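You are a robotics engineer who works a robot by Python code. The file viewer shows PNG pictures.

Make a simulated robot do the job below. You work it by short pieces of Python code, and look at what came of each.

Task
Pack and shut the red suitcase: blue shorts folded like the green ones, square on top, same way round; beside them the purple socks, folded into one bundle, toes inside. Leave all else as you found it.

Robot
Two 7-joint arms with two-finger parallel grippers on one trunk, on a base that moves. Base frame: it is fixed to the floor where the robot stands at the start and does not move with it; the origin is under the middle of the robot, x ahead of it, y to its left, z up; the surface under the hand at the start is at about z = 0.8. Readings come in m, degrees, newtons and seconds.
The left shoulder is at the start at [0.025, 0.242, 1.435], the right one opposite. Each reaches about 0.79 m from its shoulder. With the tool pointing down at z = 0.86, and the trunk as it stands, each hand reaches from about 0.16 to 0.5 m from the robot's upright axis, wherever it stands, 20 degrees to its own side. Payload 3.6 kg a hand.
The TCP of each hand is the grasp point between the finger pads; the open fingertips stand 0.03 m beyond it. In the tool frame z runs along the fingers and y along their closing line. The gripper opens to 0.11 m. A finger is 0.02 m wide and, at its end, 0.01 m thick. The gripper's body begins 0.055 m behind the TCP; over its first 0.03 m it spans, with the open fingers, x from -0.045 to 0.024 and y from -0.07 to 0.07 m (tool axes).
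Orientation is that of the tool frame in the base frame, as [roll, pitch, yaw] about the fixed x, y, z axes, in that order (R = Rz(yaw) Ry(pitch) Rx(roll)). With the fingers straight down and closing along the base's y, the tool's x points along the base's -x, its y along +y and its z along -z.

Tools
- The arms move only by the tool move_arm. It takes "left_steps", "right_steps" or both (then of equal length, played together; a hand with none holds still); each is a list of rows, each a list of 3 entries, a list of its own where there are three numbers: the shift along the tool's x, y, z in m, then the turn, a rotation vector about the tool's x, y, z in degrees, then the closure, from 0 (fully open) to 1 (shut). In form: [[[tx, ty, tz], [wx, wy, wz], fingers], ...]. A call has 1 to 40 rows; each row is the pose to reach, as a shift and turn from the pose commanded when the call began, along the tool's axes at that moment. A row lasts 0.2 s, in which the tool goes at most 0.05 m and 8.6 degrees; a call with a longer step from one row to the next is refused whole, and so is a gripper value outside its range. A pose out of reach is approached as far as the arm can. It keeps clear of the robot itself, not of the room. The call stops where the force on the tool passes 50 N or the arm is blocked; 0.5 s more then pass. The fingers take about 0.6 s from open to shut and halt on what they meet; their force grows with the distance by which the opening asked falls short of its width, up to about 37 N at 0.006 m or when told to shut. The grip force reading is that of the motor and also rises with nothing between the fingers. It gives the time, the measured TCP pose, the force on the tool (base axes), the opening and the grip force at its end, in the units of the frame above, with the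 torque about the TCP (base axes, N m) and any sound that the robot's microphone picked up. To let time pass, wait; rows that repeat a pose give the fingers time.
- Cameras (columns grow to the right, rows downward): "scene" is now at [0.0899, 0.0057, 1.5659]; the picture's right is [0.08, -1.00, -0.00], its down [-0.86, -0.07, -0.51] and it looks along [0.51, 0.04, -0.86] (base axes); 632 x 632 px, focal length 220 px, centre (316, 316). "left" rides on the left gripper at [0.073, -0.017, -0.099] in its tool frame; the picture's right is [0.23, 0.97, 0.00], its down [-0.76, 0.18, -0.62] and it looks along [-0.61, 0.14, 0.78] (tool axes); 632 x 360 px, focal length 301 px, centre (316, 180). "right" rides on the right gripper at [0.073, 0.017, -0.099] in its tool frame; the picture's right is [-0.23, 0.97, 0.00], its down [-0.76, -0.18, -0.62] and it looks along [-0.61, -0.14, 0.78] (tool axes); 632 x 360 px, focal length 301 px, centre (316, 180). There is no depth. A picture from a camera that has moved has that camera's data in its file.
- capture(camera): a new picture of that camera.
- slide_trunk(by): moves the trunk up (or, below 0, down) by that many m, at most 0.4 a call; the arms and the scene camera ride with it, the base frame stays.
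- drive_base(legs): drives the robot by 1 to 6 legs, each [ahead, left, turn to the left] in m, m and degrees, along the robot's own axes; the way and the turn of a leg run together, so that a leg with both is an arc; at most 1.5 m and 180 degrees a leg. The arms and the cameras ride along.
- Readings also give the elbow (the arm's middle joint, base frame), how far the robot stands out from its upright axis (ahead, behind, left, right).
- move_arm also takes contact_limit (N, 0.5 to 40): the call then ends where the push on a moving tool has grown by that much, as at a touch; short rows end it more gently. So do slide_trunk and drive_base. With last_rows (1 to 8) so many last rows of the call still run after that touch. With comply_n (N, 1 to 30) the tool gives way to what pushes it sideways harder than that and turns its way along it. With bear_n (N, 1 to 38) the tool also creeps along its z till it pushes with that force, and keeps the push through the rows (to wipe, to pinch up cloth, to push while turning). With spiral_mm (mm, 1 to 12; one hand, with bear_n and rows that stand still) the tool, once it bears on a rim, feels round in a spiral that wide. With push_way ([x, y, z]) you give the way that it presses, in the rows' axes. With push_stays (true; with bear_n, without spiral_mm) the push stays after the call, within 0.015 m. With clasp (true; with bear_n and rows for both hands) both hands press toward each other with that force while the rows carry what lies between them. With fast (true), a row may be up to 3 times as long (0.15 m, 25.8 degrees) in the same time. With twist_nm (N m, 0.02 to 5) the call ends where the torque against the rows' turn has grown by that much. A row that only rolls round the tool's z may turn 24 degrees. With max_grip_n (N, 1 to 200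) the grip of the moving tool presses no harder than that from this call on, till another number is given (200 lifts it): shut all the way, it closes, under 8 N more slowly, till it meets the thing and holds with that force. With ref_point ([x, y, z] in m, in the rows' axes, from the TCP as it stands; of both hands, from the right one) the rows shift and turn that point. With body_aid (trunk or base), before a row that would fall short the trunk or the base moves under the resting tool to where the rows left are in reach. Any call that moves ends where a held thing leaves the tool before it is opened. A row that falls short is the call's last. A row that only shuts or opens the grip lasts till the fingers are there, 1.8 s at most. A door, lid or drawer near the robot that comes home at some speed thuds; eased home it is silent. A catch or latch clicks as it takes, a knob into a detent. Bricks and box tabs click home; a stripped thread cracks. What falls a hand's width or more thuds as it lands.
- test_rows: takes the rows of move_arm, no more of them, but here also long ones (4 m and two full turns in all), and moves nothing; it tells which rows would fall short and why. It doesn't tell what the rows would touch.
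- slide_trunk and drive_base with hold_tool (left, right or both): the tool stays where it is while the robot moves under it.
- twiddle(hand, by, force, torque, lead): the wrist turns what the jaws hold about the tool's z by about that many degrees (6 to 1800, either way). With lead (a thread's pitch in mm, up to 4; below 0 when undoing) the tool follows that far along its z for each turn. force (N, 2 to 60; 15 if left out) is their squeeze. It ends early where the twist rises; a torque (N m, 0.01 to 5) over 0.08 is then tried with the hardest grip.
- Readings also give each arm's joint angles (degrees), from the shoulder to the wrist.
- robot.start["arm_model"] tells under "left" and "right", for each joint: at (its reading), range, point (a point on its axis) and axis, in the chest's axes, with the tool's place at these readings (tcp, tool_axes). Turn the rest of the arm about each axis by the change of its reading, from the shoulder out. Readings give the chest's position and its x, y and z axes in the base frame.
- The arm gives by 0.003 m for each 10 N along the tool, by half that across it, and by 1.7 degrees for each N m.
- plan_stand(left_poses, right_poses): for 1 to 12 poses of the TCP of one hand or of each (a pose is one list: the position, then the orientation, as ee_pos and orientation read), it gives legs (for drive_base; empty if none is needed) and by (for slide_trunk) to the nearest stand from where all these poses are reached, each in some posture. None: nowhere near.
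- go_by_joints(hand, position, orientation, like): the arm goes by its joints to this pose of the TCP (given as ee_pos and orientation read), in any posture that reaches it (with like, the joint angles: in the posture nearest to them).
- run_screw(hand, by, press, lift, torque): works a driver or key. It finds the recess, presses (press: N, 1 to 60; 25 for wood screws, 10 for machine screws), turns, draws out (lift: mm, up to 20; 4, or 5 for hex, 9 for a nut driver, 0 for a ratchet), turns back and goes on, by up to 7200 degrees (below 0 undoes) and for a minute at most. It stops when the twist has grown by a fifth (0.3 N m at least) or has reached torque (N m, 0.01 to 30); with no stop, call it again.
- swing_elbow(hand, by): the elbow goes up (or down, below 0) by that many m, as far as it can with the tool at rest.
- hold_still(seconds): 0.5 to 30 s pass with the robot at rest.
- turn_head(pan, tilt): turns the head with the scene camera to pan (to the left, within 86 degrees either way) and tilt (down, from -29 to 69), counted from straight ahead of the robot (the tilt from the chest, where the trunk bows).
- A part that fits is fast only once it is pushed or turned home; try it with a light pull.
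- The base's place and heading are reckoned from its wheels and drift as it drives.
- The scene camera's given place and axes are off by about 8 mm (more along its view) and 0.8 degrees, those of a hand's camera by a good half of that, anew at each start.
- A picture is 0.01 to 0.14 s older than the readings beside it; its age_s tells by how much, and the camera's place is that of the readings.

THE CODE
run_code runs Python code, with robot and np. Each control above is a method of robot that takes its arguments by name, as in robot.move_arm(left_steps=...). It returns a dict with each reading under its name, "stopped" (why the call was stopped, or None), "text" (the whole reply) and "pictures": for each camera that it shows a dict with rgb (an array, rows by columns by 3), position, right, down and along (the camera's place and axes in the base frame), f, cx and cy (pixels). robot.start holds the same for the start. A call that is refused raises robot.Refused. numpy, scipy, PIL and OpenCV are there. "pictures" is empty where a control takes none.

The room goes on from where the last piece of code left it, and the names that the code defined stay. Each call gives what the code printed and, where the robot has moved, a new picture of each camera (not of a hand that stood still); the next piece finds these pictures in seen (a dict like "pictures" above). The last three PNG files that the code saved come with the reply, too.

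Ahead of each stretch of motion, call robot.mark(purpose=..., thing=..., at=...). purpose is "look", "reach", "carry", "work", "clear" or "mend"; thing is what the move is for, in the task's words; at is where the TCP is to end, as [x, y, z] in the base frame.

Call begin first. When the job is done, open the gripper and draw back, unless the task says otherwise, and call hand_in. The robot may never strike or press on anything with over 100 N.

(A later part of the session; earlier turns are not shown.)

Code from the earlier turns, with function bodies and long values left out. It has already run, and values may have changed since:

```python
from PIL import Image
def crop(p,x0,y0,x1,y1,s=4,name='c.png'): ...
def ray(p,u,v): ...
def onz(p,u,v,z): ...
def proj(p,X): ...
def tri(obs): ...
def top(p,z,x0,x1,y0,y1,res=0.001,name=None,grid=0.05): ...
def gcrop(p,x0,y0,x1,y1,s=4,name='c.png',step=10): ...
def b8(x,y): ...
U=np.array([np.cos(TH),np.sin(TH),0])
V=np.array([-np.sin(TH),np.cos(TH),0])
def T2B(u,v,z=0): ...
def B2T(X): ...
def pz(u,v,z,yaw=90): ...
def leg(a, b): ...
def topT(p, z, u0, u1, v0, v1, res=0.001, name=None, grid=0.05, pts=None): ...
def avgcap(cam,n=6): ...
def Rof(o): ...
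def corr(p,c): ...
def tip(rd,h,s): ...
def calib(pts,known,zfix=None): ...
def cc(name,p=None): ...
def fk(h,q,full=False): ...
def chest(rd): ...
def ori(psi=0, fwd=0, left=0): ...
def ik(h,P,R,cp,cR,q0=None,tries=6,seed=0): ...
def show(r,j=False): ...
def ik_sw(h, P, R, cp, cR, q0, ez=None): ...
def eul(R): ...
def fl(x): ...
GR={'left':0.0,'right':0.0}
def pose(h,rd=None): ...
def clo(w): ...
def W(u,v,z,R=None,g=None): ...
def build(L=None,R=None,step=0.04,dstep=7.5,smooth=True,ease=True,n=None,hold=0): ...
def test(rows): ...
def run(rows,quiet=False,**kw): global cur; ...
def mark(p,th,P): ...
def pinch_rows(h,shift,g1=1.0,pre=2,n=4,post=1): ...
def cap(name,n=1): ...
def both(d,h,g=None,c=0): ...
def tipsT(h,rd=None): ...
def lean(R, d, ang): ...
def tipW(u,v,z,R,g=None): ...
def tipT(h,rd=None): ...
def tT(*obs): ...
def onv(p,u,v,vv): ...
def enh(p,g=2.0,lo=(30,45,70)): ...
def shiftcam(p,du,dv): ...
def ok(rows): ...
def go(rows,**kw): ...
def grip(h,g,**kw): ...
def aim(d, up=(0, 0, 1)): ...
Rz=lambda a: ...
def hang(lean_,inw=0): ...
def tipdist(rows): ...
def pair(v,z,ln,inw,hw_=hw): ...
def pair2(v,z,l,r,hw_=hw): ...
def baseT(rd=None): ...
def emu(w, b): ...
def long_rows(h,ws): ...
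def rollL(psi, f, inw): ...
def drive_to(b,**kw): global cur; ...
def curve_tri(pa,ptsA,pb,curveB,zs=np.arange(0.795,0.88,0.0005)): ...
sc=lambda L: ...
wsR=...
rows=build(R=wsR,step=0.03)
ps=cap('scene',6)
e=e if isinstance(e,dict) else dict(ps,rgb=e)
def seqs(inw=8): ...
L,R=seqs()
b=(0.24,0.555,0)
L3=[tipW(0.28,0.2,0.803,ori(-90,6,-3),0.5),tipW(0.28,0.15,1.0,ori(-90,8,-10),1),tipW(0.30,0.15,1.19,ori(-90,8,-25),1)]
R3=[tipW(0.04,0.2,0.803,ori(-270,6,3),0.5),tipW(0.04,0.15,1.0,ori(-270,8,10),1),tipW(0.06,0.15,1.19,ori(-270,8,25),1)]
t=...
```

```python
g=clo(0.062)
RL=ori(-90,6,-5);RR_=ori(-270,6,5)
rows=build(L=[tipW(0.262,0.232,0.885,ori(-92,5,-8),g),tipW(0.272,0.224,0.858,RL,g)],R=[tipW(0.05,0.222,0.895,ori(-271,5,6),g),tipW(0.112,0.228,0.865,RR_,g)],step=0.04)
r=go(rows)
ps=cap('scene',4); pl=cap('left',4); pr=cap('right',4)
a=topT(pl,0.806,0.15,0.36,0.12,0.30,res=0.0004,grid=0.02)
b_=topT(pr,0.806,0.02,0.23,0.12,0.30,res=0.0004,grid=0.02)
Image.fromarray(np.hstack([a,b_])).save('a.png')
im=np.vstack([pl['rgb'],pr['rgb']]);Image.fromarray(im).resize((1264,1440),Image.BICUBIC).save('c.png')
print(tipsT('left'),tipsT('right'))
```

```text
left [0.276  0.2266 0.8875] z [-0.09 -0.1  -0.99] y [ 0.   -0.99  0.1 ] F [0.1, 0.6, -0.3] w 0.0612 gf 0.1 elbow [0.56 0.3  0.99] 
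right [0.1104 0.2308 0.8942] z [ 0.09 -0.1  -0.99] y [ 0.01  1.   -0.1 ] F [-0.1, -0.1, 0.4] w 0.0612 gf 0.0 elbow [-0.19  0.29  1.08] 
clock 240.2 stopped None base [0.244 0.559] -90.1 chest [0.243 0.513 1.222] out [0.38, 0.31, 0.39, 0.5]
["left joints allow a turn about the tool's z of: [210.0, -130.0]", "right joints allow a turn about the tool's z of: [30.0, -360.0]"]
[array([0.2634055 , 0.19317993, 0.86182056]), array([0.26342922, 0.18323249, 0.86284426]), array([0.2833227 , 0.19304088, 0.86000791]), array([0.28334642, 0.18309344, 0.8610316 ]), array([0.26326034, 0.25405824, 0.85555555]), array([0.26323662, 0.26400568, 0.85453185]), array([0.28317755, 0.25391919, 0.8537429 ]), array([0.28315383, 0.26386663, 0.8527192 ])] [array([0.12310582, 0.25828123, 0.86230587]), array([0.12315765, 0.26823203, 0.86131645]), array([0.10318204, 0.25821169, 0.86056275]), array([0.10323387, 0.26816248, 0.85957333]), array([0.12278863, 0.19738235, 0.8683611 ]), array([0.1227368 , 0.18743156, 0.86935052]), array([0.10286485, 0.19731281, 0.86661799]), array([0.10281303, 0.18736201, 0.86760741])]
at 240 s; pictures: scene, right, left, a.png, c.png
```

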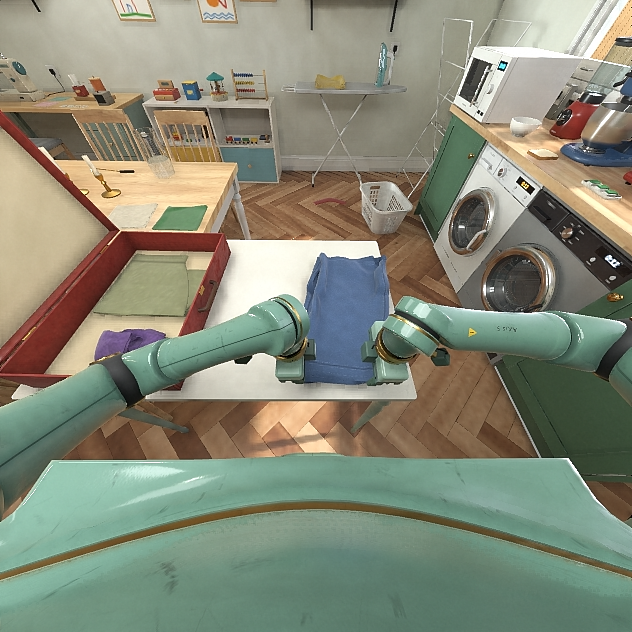

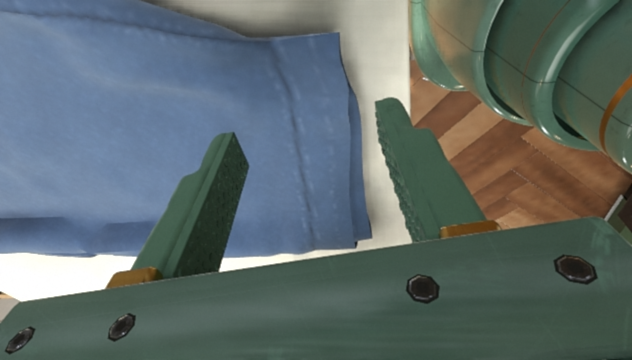

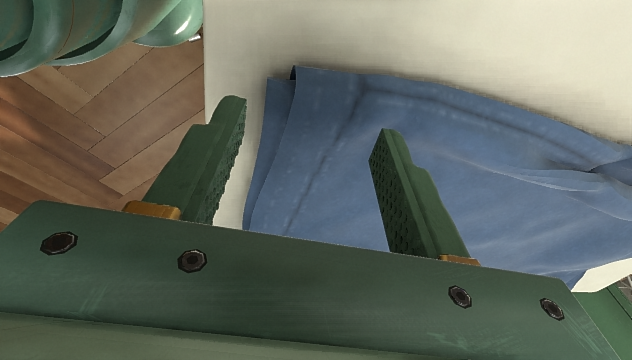

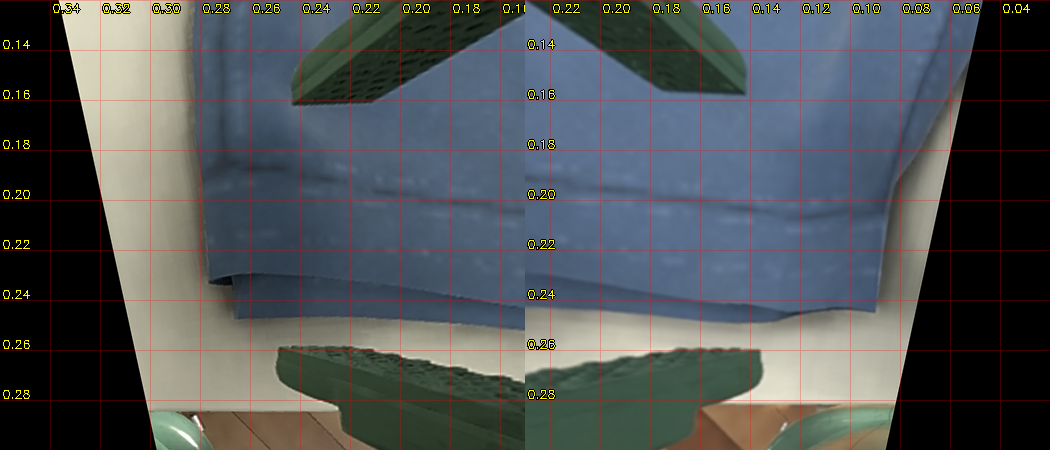

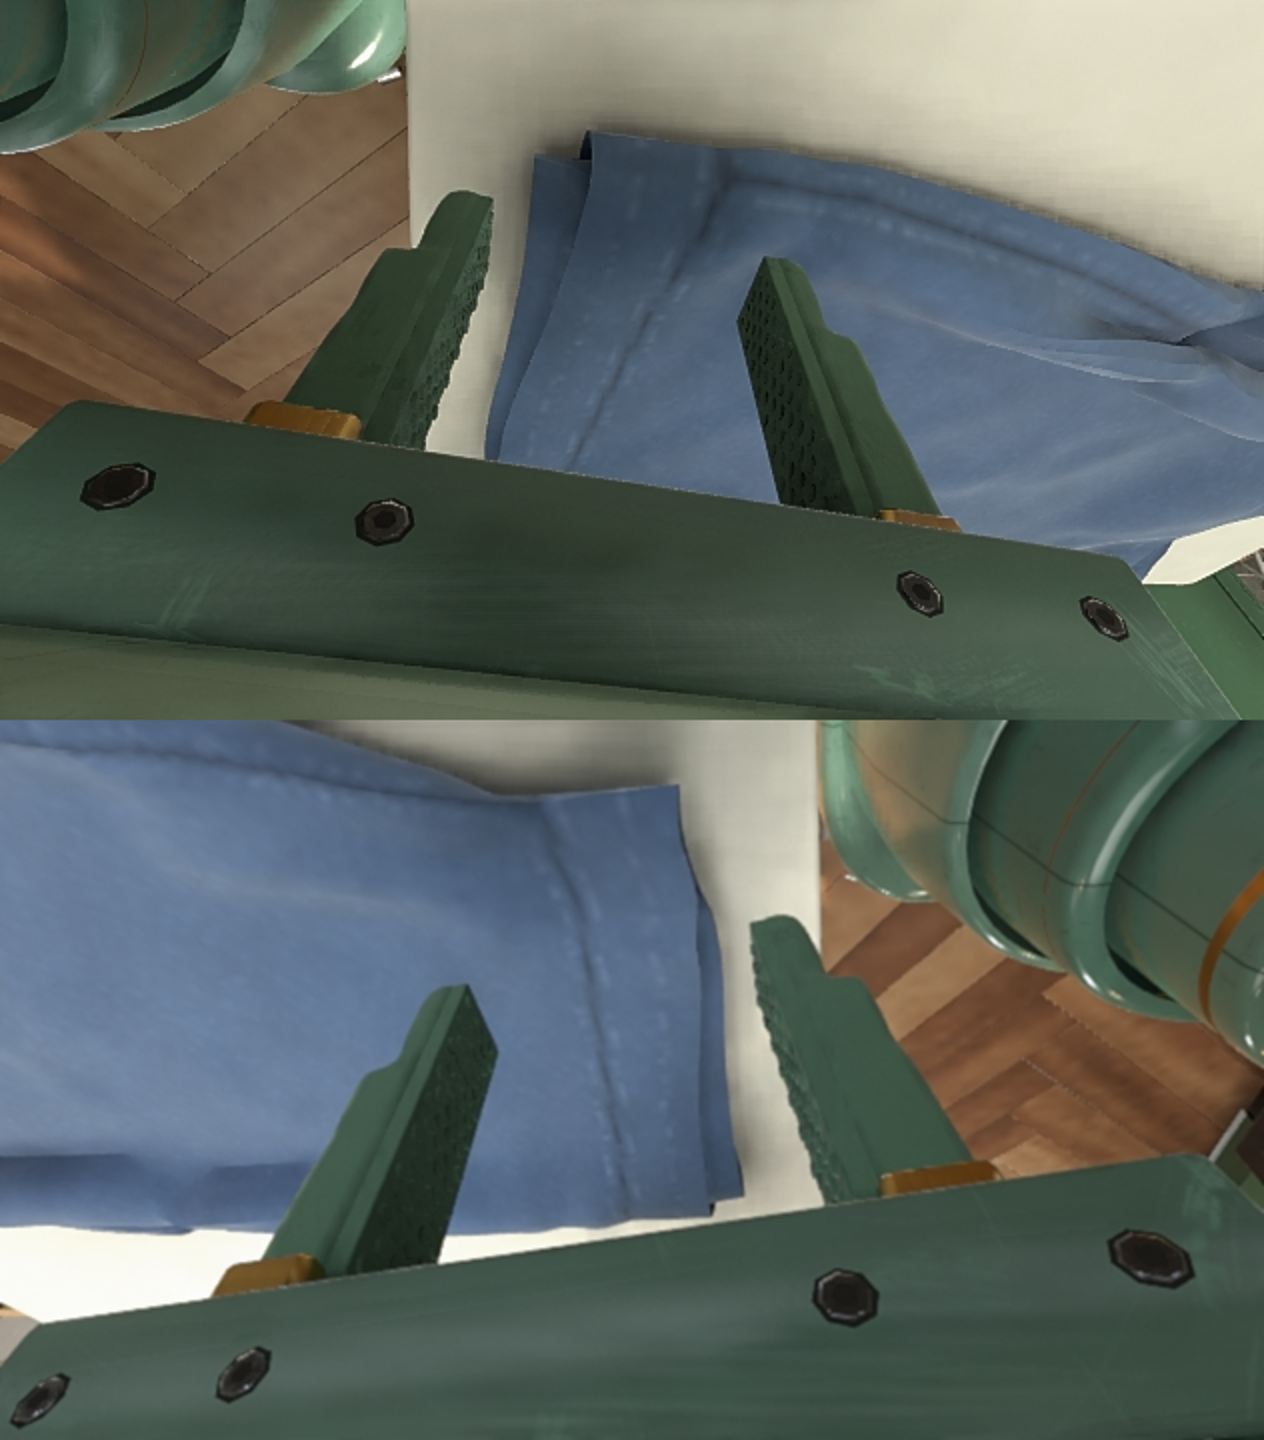

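```python
gL=clo(0.072);gR=clo(0.066)
RL=ori(-93,7,-2);RR_=ori(-273,7,2)
rows=build(L=[tipW(0.263,0.218,0.83,RL,gL),tipW(0.261,0.217,0.8065,RL,gL)],R=[tipW(0.116,0.223,0.835,RR_,gR),tipW(0.117,0.223,0.810,RR_,gR)],step=0.02)
r=go(rows)
print(np.round(tipsT('left'),3)[[0,2,4,6]],np.round(tipsT('right'),3)[[0,2,4,6]])
pl=cap('left',3); pr=cap('right',3)
im=np.vstack([pl['rgb'],pr['rgb']]);Image.fromarray(im).resize((1264,1440),Image.BICUBIC).save('c.png')
```

```text
left [0.2616 0.2196 0.8359] z [-0.03 -0.12 -0.99] y [-0.05 -0.99  0.13] F [0.3, 0.0, 0.0] w 0.0712 gf 0.1 elbow [0.54 0.32 0.97] 
right [0.1156 0.226  0.8398] z [ 0.04 -0.13 -0.99] y [ 0.05  0.99 -0.13] F [-0.2, -0.2, 0.6] w 0.066 gf 0.1 elbow [-0.18  0.28  1.07] 
clock 241.4 stopped None base [0.244 0.559] -90.1 chest [0.243 0.513 1.222] out [0.39, 0.31, 0.36, 0.48]
["left joints allow a turn about the tool's z of: [210.0, -160.0]", "right joints allow a turn about the tool's z of: [20.0, -360.0]"]
[[0.249 0.181 0.811]
 [0.269 0.18  0.81 ]
 [0.252 0.252 0.802]
 [0.272 0.251 0.801]] [[0.128 0.254 0.806]
 [0.108 0.255 0.805]
 [0.125 0.189 0.815]
 [0.105 0.19  0.814]]
at 241 s; pictures: scene, right, left, c.png
```

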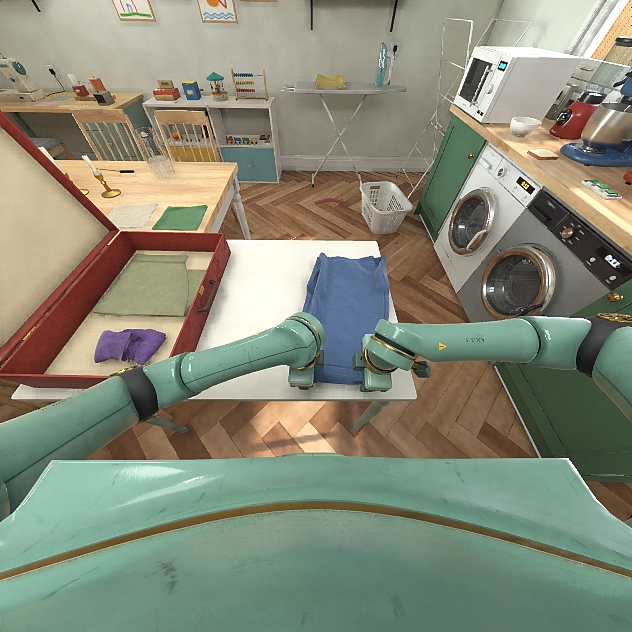

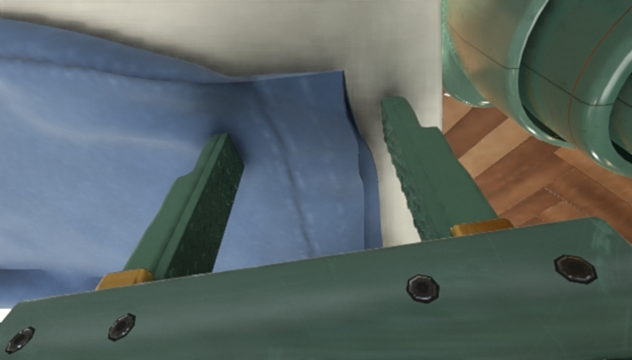

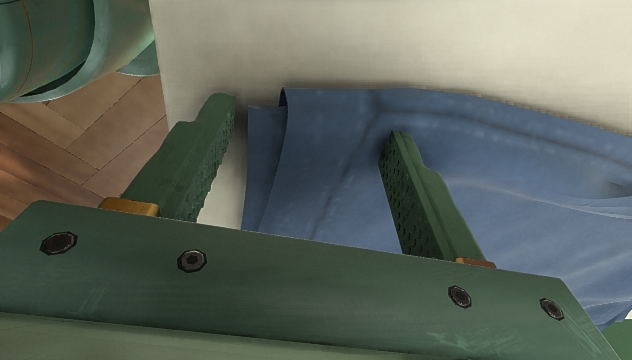

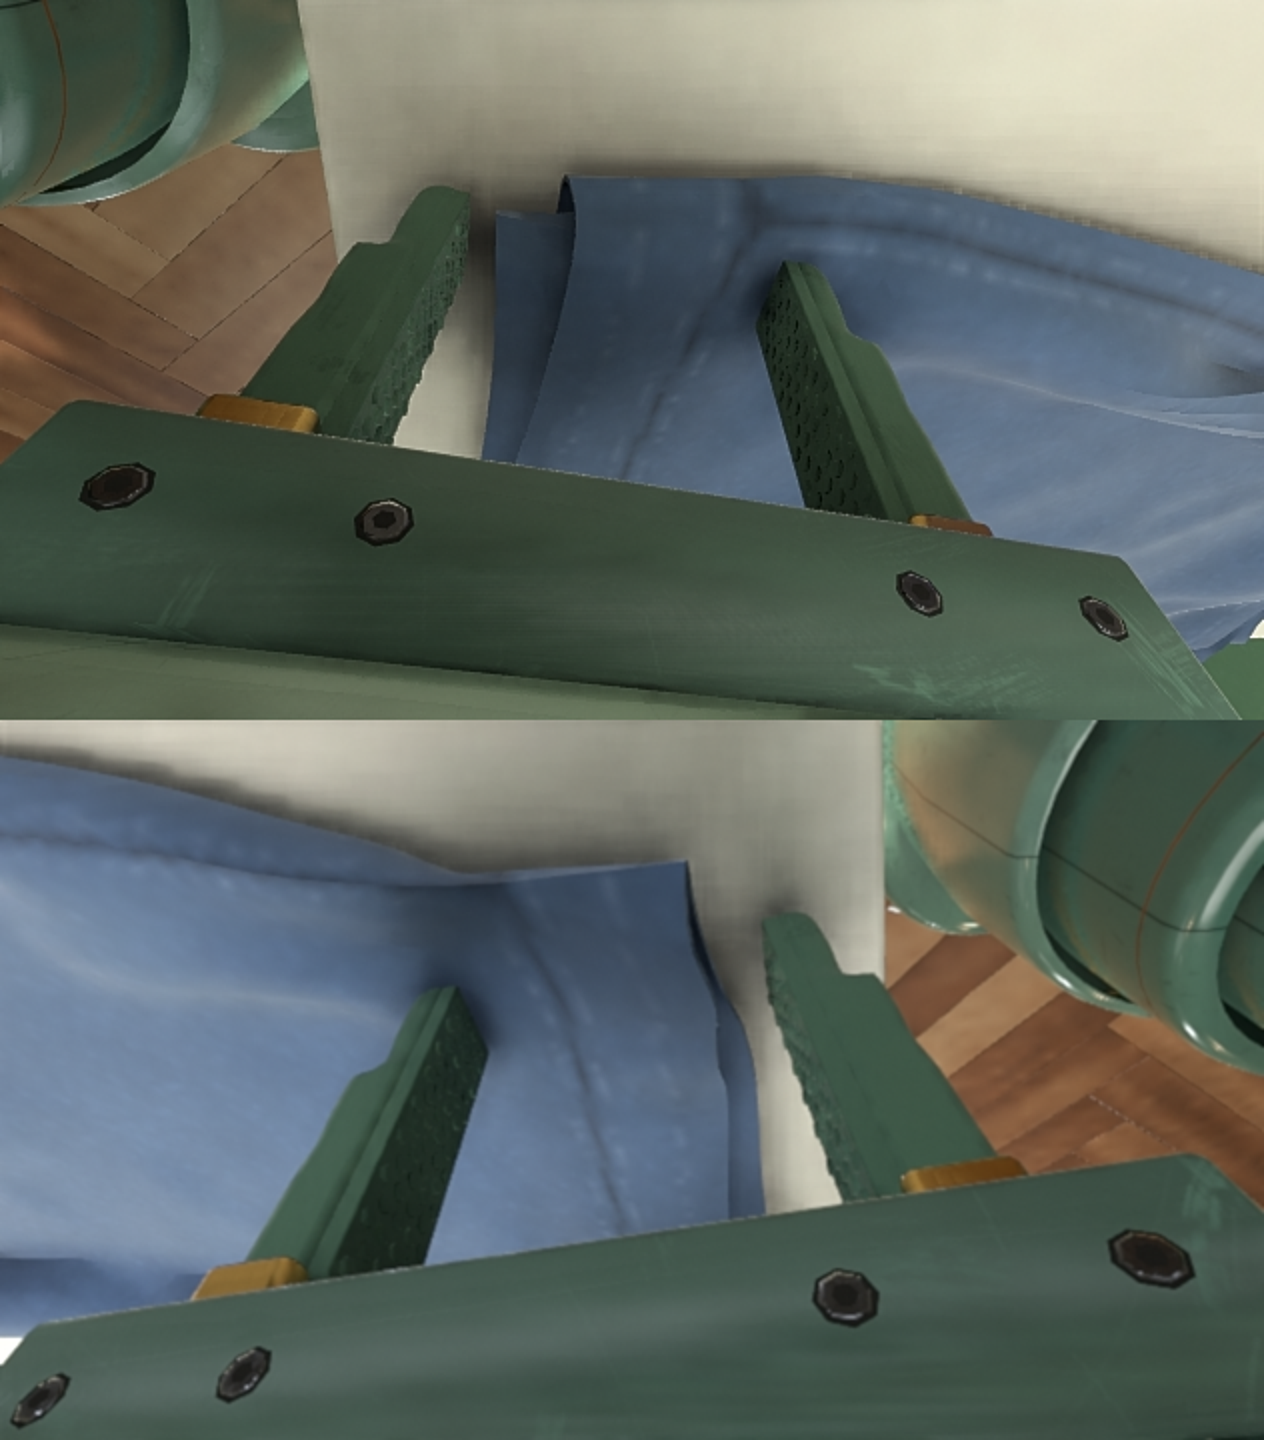

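```python
def pinch2(h,shift,dz=-0.002,g1=1.0,pre=2,n=4,post=1):
    p,R=pose(h);g0=GR[h];s=R.T@(U*shift[0]+V*shift[1]+np.array([0,0,dz]))
    rows=[[[0,0,0],[0,0,0],g0]]*pre
    for i in range(1,n+1): rows.append([fl(s*min(1,(i+0.3)/n)),[0,0,0],g0+(g1-g0)*i/n])
    return rows+[rows[-1]]*post
mark('work','blue shorts: pinch the waistband',T2B(0.26,0.195,0.835))
r=run(dict(left_steps=pinch2('left',(-0.001,-0.022),pre=3),right_steps=pinch2('right',(-0.001,-0.018),pre=3)),bear_n=4)
print(r['text'][:200])
print(np.round(tipsT('left'),3)[[0,2,4,6]],np.round(tipsT('right'),3)[[0,2,4,6]])
pl=cap('left',3); pr=cap('right',3)
im=np.vstack([pl['rgb'],pr['rgb']]);Image.fromarray(im).resize((1264,1440),Image.BICUBIC).save('c.png')
```

```text
left [0.2596 0.1967 0.8326] z [-0.03 -0.13 -0.99] y [-0.05 -0.99  0.13] F [-0.7, 0.4, 10.2] w 0.01 gf 36.3 elbow [0.54 0.31 0.97] 
right [0.1149 0.2077 0.8347] z [ 0.04 -0.13 -0.99] y [ 0.05  0.99 -0.13] F [0.1, 0.6, 3.3] w 0.0108 gf 34.4 elbow [-0.17  0.28  1.08] 
clock 244.0 stopped None base [0.244 0.559] -90.1 chest [0.243 0.514 1.222] out [0.41, 0.31, 0.36, 0.48]
["left joints allow a turn about the tool's z of: [200.0, -170.0]", "right joints allow a turn about the tool's z of: [20.0, -360.0]"]
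clock: 244.0
left_ee_pos: [0.702, 0.1883, 0.8326]
left_orientation: [172.3, 1.6, -23.4]
left_force: [-0.7, 0.4, 10.2]
left_wrist_torque: [-0.1, 0.04, -0.03]
left_grip_width: 0.01
left_finger_force: 36
[[0.248 0.188 0.804]
 [0.268 0.187 0.803]
 [0.249 0.198 0.802]
 [0.269 0.197 0.802]] [[0.126 0.209 0.805]
 [0.106 0.21  0.804]
 [0.126 0.198 0.806]
 [0.106 0.199 0.805]]
at 244 s; pictures: scene, right, left, c.png
```

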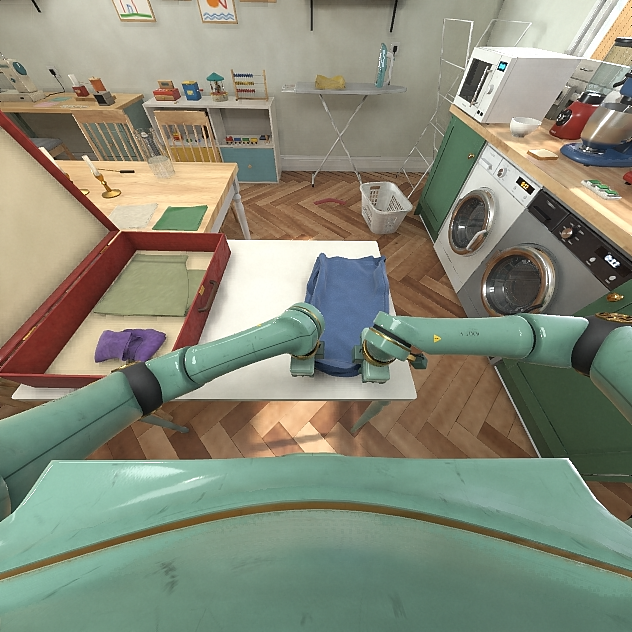

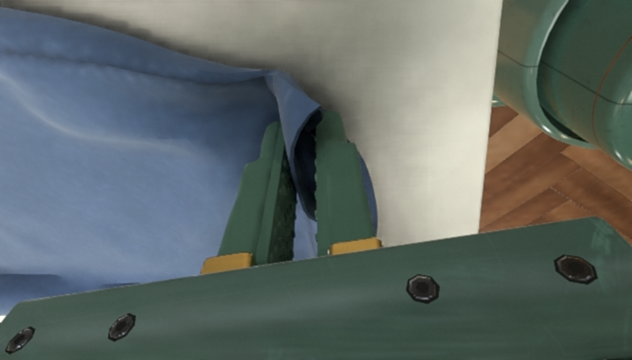

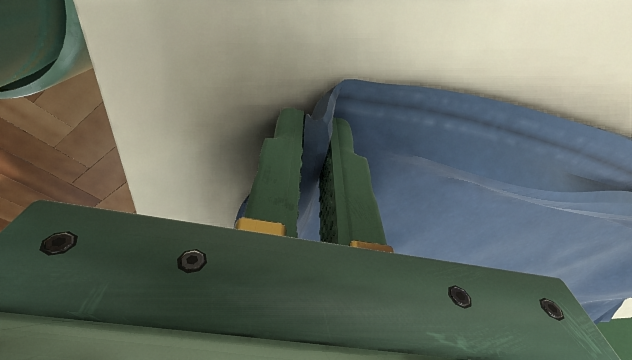

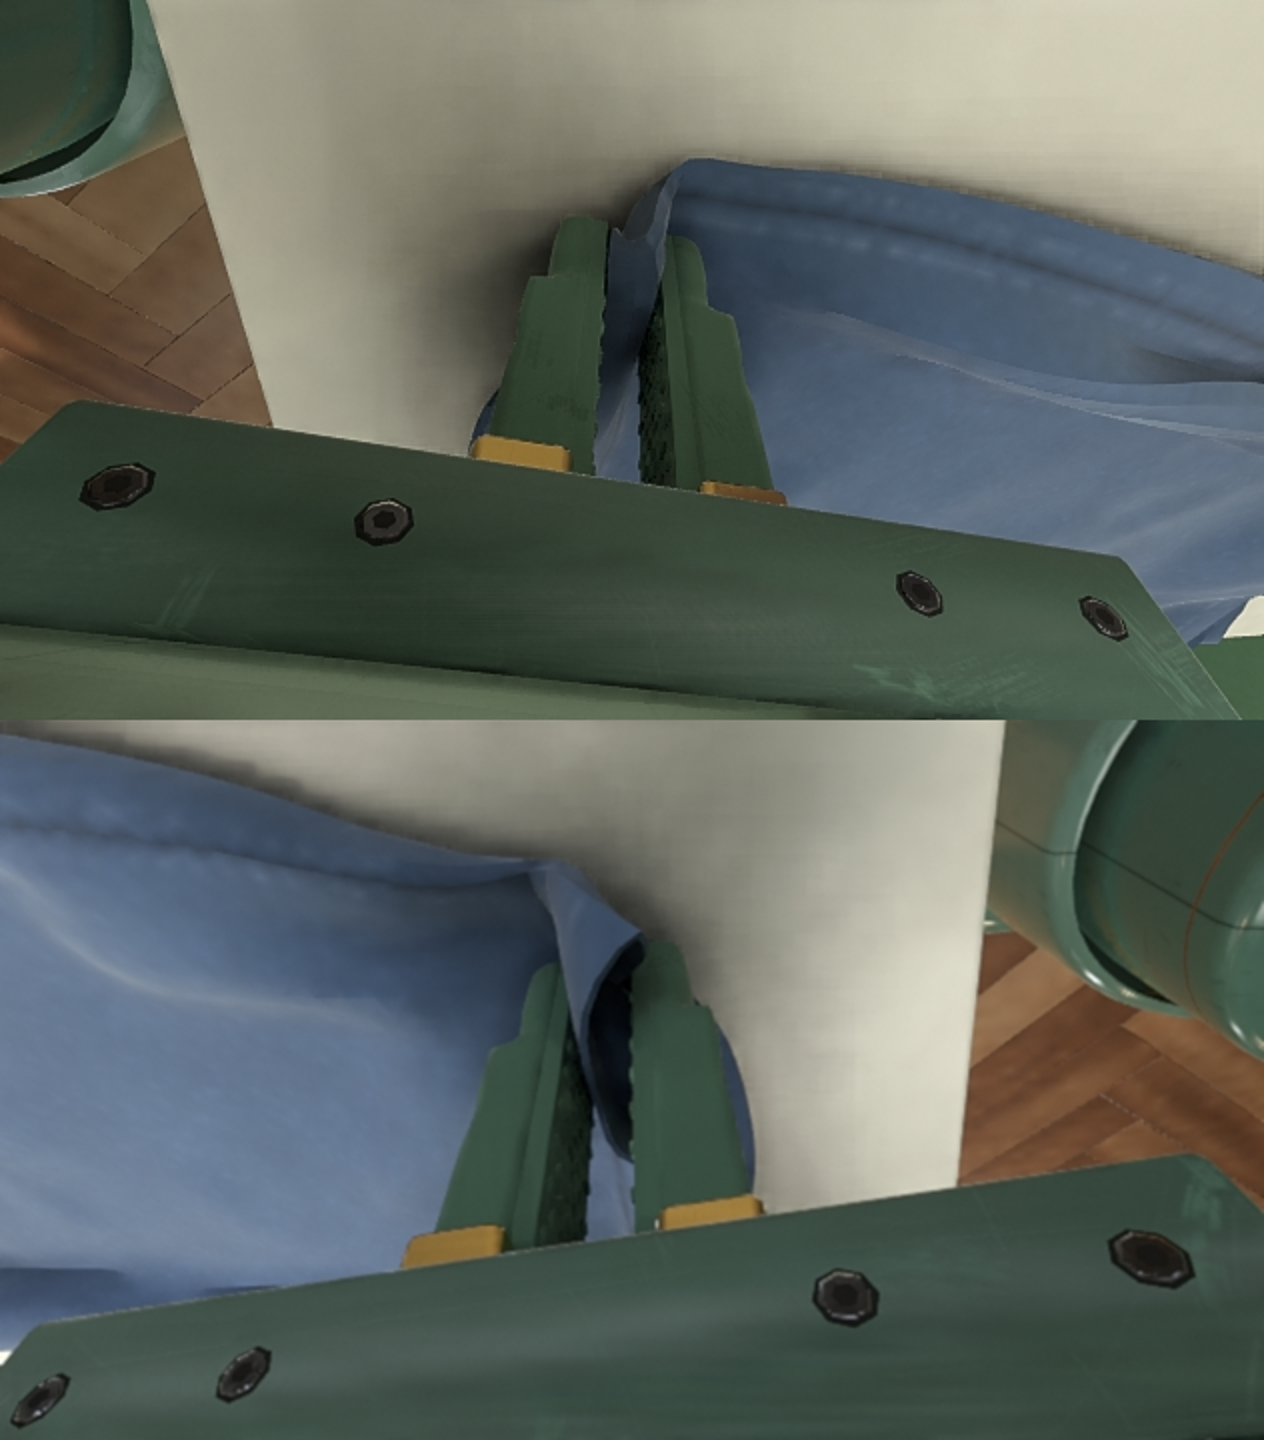

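```python
def pair(uc,v,z,f,inw,sep=0.146,ang=0,g=None,dzr=0.003):
    a=np.radians(ang);du=sep/2*np.cos(a);dv=sep/2*np.sin(a)
    return tipW(uc+du,v-dv,z,ori(-90-ang,f,-inw),g),tipW(uc-du,v+dv,z+dzr,ori(-270-ang,f,inw),g)
def two(P,**kw): return build(L=[p[0] for p in P],R=[p[1] for p in P],**kw)
for inw in (3,6,10,15):
    P=[pair(0.189,0.202,0.83,7,2,0.144,4),pair(0.205,0.225,0.93,5,inw*0.7,0.146,2),pair(0.215,0.235,1.045,3,inw,0.146,0)]
    rows=two(P,step=0.03)
    t=robot.test_rows(**rows)['text'];print(inw,t[:300])
    if 'every row' in t: break
mark('work','blue shorts: fold the waist half over the legs',P[-1][0][0])
r=go(rows)
ps=cap('scene',4);pl=cap('left',3); pr=cap('right',3)
gcrop(ps,270,230,430,400,6,'b.png')
im=np.vstack([pl['rgb'],pr['rgb']]);Image.fromarray(im).resize((1264,1440),Image.BICUBIC).save('c.png')
```

```text
3 every row is in reach
left [0.2897 0.2354 1.0714] z [-0.05 -0.04 -1.  ] y [-0.   -1.    0.04] F [-0.4, 0.5, -1.2] w 0.0076 gf 27.7 elbow [0.57 0.19 1.17] 
right [0.1419 0.2357 1.0772] z [ 0.05 -0.05 -1.  ] y [ 0.01  1.   -0.05] F [-0.2, -0.6, -0.6] w 0.0108 gf 34.0 elbow [-0.15  0.22  1.2 ] 
clock 246.6 stopped None base [0.244 0.559] -90.1 chest [0.243 0.513 1.222] out [0.42, 0.31, 0.4, 0.46]
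["left joints allow a turn about the tool's z of: [260.0, -190.0]", "right joints allow a turn about the tool's z of: [50.0, -330.0]"]
at 247 s; pictures: scene, right, left, b.png, c.png
```

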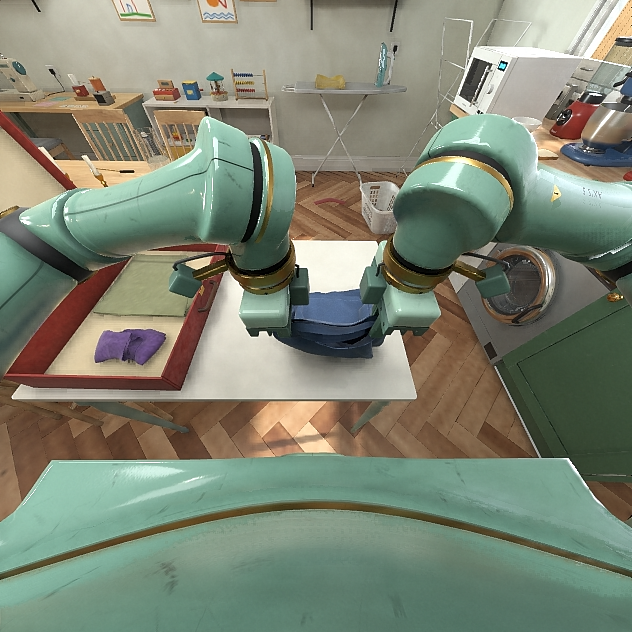

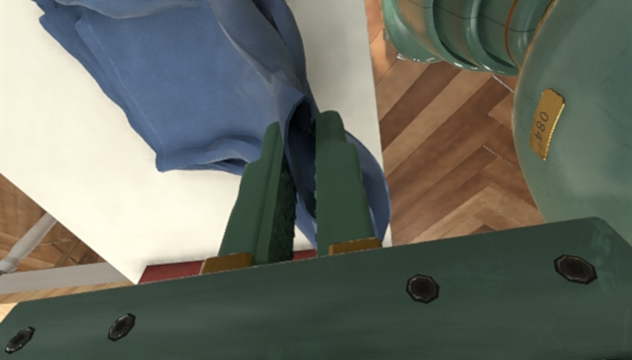

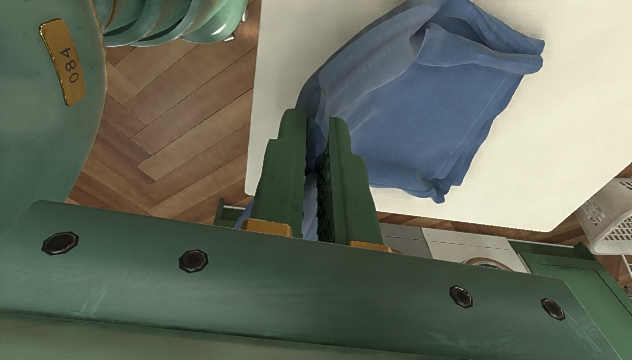

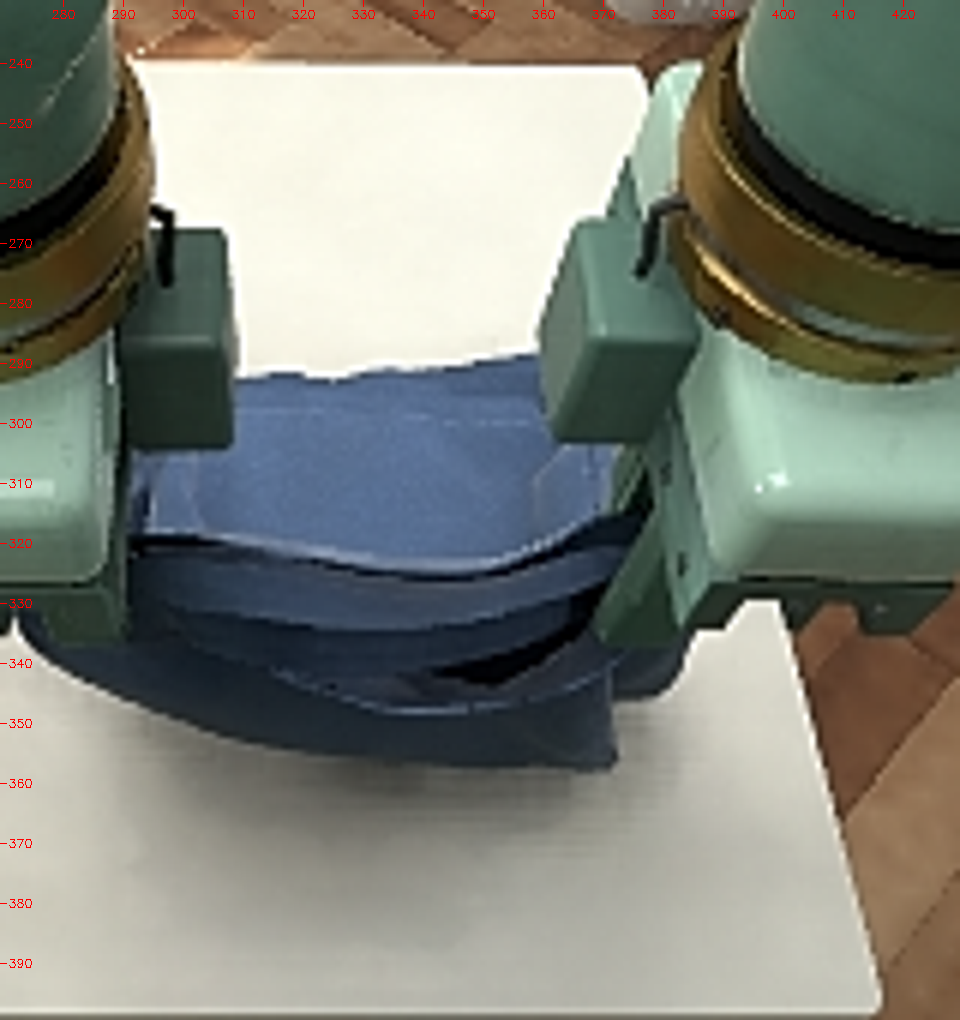

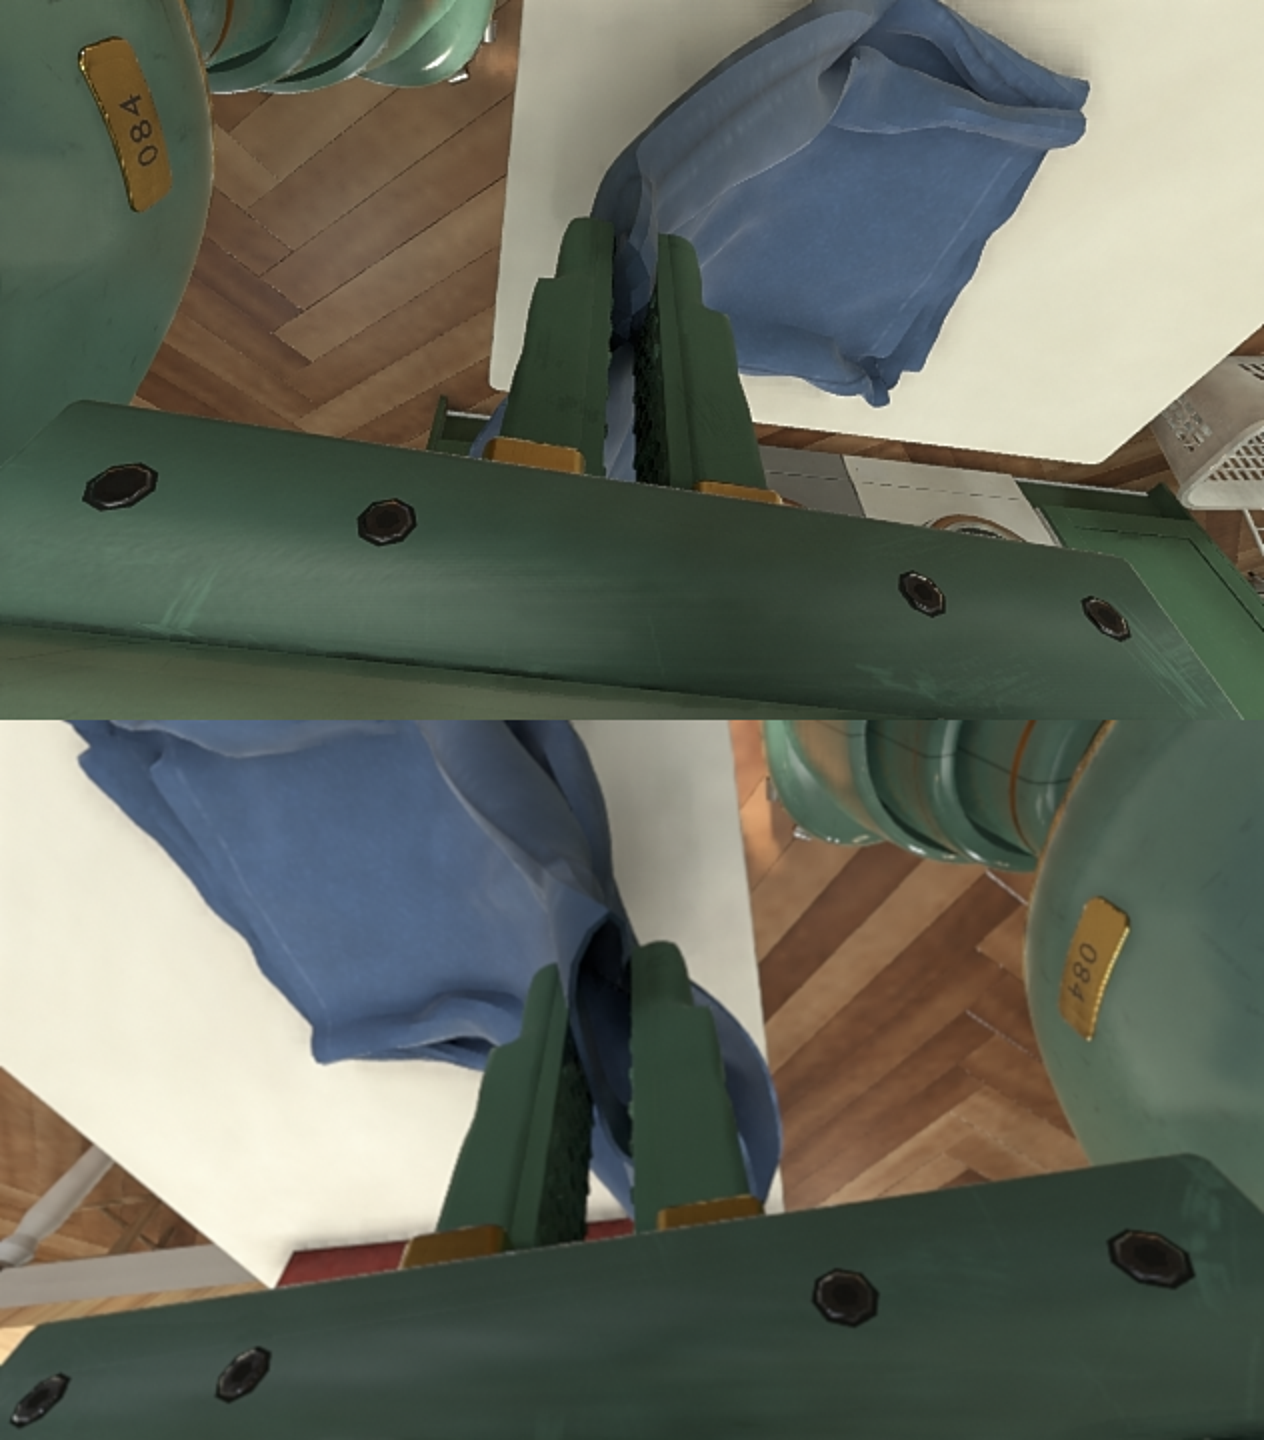

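```python
a=topT(pl,0.808,-0.02,0.40,-0.15,0.30,res=0.0007)
b_=topT(pr,0.808,-0.02,0.40,-0.15,0.30,res=0.0007)
Image.fromarray(np.hstack([a,b_])).save('a.png')
ps=cap('scene',10)
def E(p,gain=2.0,lo=40):
    e=enh(p,gain,lo); return e if isinstance(e,dict) else dict(p,rgb=e)
gcrop(E(ps,2.6,20),265,300,395,370,10,'b.png')
gcrop(E(pr,2.0,20),200,0,420,260,4,'c.png')
```

```text
at 247 s; pictures: a.png, b.png, c.png
```

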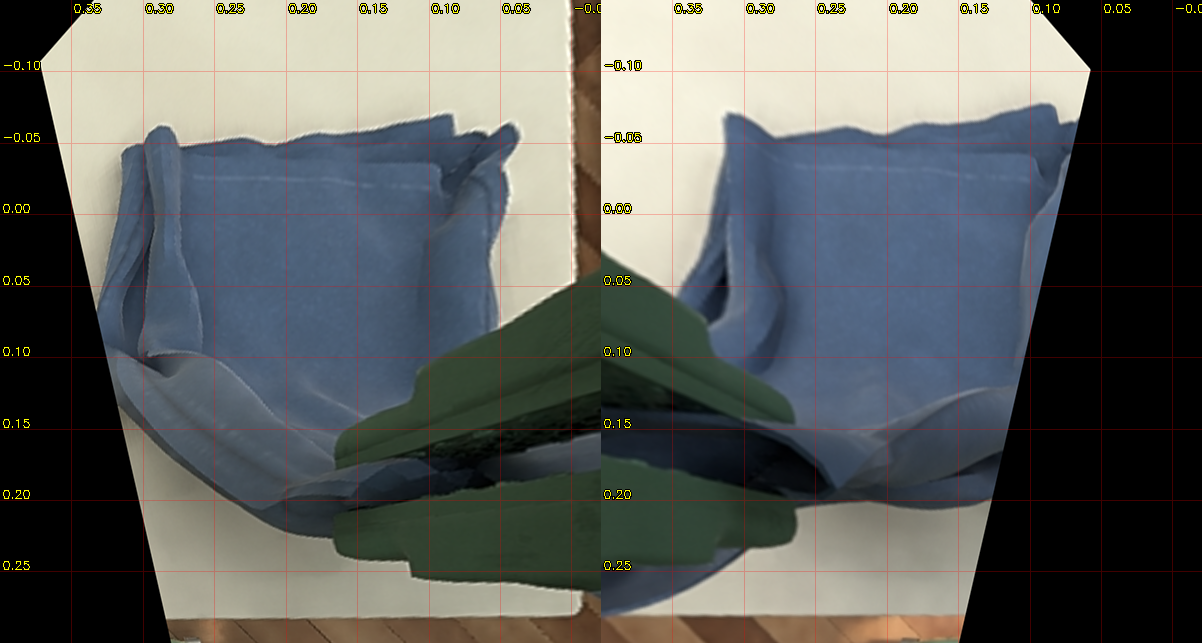

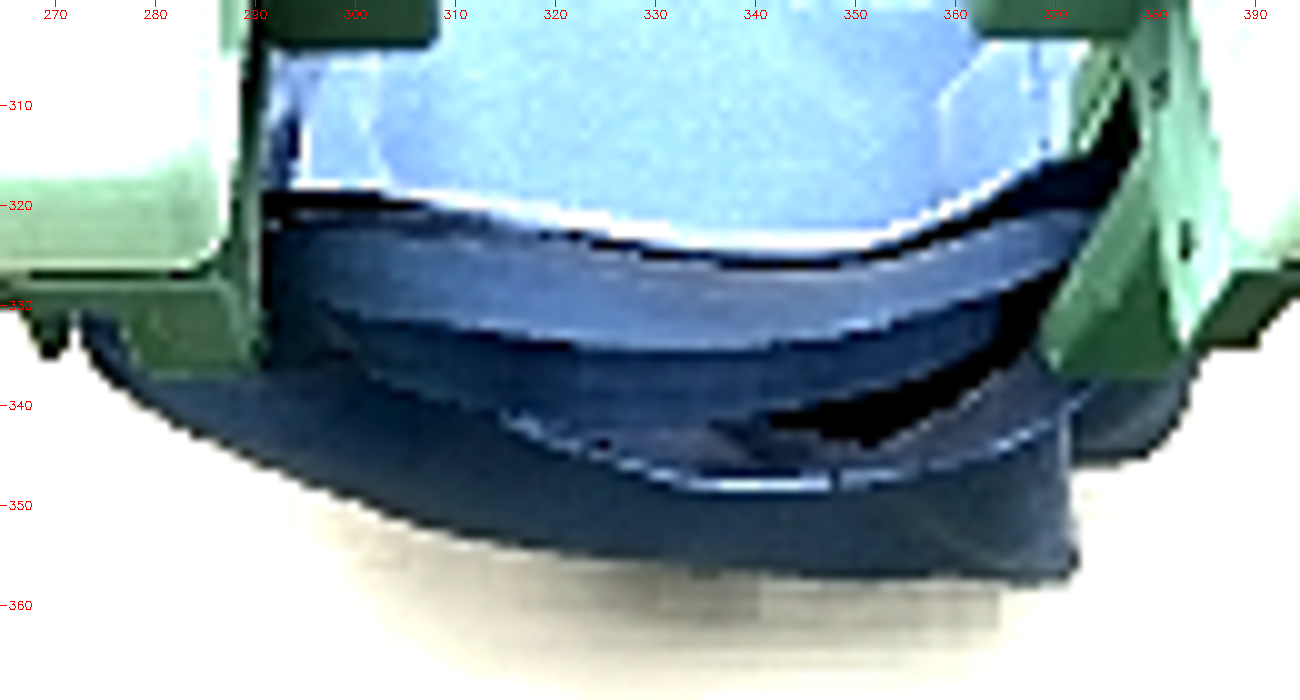

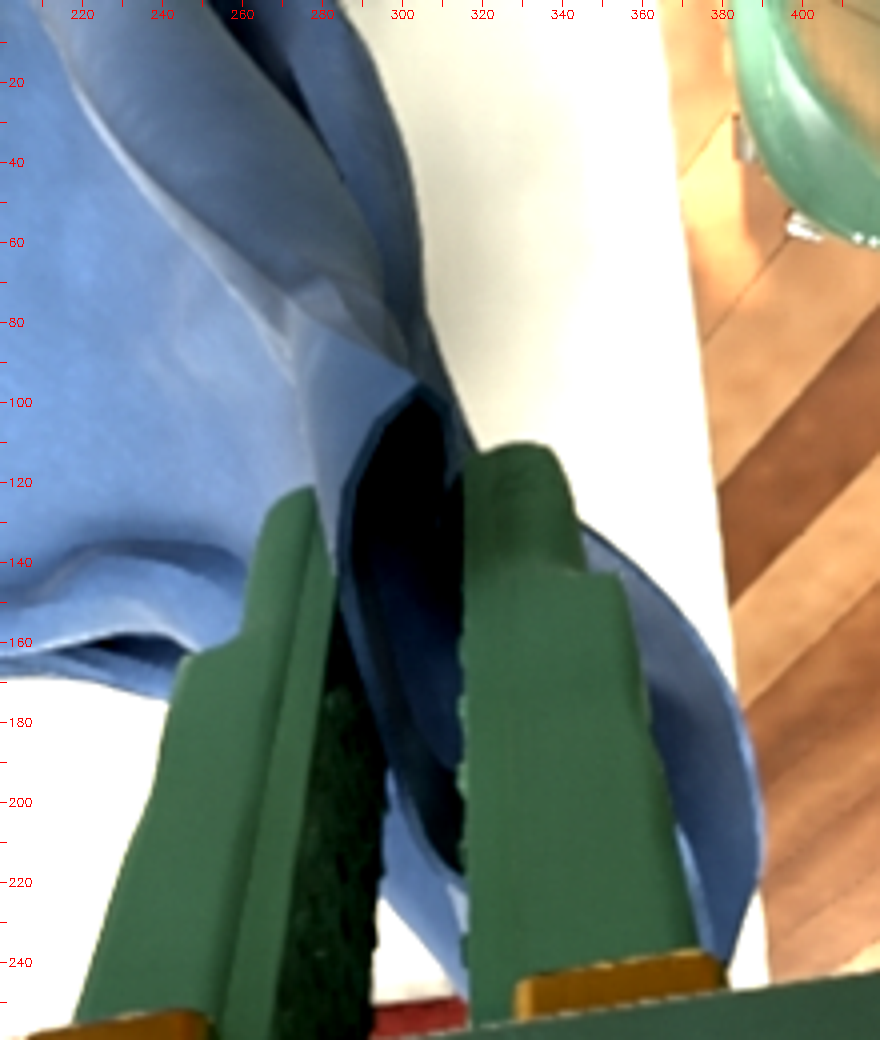

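```python
for f in (4,8,12,16,20,24):
    P=[pair(0.218,0.15,1.035,3,3,0.147),pair(0.221,0.05,0.985,f*0.5,3,0.148),pair(0.222,-0.03,0.905,f*0.85,3,0.148),pair(0.222,-0.076,0.828,f,3,0.148)]
    rows=two(P,step=0.03)
    t=robot.test_rows(**rows)['text'];print(f,t[:200])
    if 'every row' in t: break
mark('work','blue shorts: fold the waist half over the legs',P[-1][0][0])
r=go(rows)
ps=cap('scene',6);pl=cap('left',3); pr=cap('right',3)
topT(ps,0.82,-0.02,0.42,-0.22,0.28,res=0.0007,name='a.png')
im=np.vstack([pl['rgb'],pr['rgb']]);Image.fromarray(im).resize((1264,1440),Image.BICUBIC).save('c.png')
```

```text
4 left hand would fall short: row 15 (row 15: the arm is stretched; short by 0.004 m and 0.0 degrees; the last pose is in reach with the trunk moved by -0.1 m; with body_aid the robot looks for a place 
8 every row is in reach
left [ 0.2985 -0.072   0.8577] z [-0.06 -0.13 -0.99] y [ 0.01 -0.99  0.13] F [-1.1, 1.3, 0.2] w 0.0076 gf 27.7 elbow [0.43 0.21 1.09] 
right [ 0.1454 -0.0724  0.8604] z [ 0.05 -0.14 -0.99] y [-0.    0.99 -0.14] F [1.0, -0.9, 0.3] w 0.0106 gf 33.0 elbow [-0.    0.2   1.11] 
clock 250.2 stopped None base [0.244 0.559] -90.1 chest [0.243 0.513 1.222] out [0.68, 0.31, 0.3, 0.32]
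["left joints allow a turn about the tool's z of: [140.0, -210.0]", "right joints allow a turn about the tool's z of: [80.0, -280.0]"]
at 250 s; pictures: scene, right, left, a.png, c.png
```

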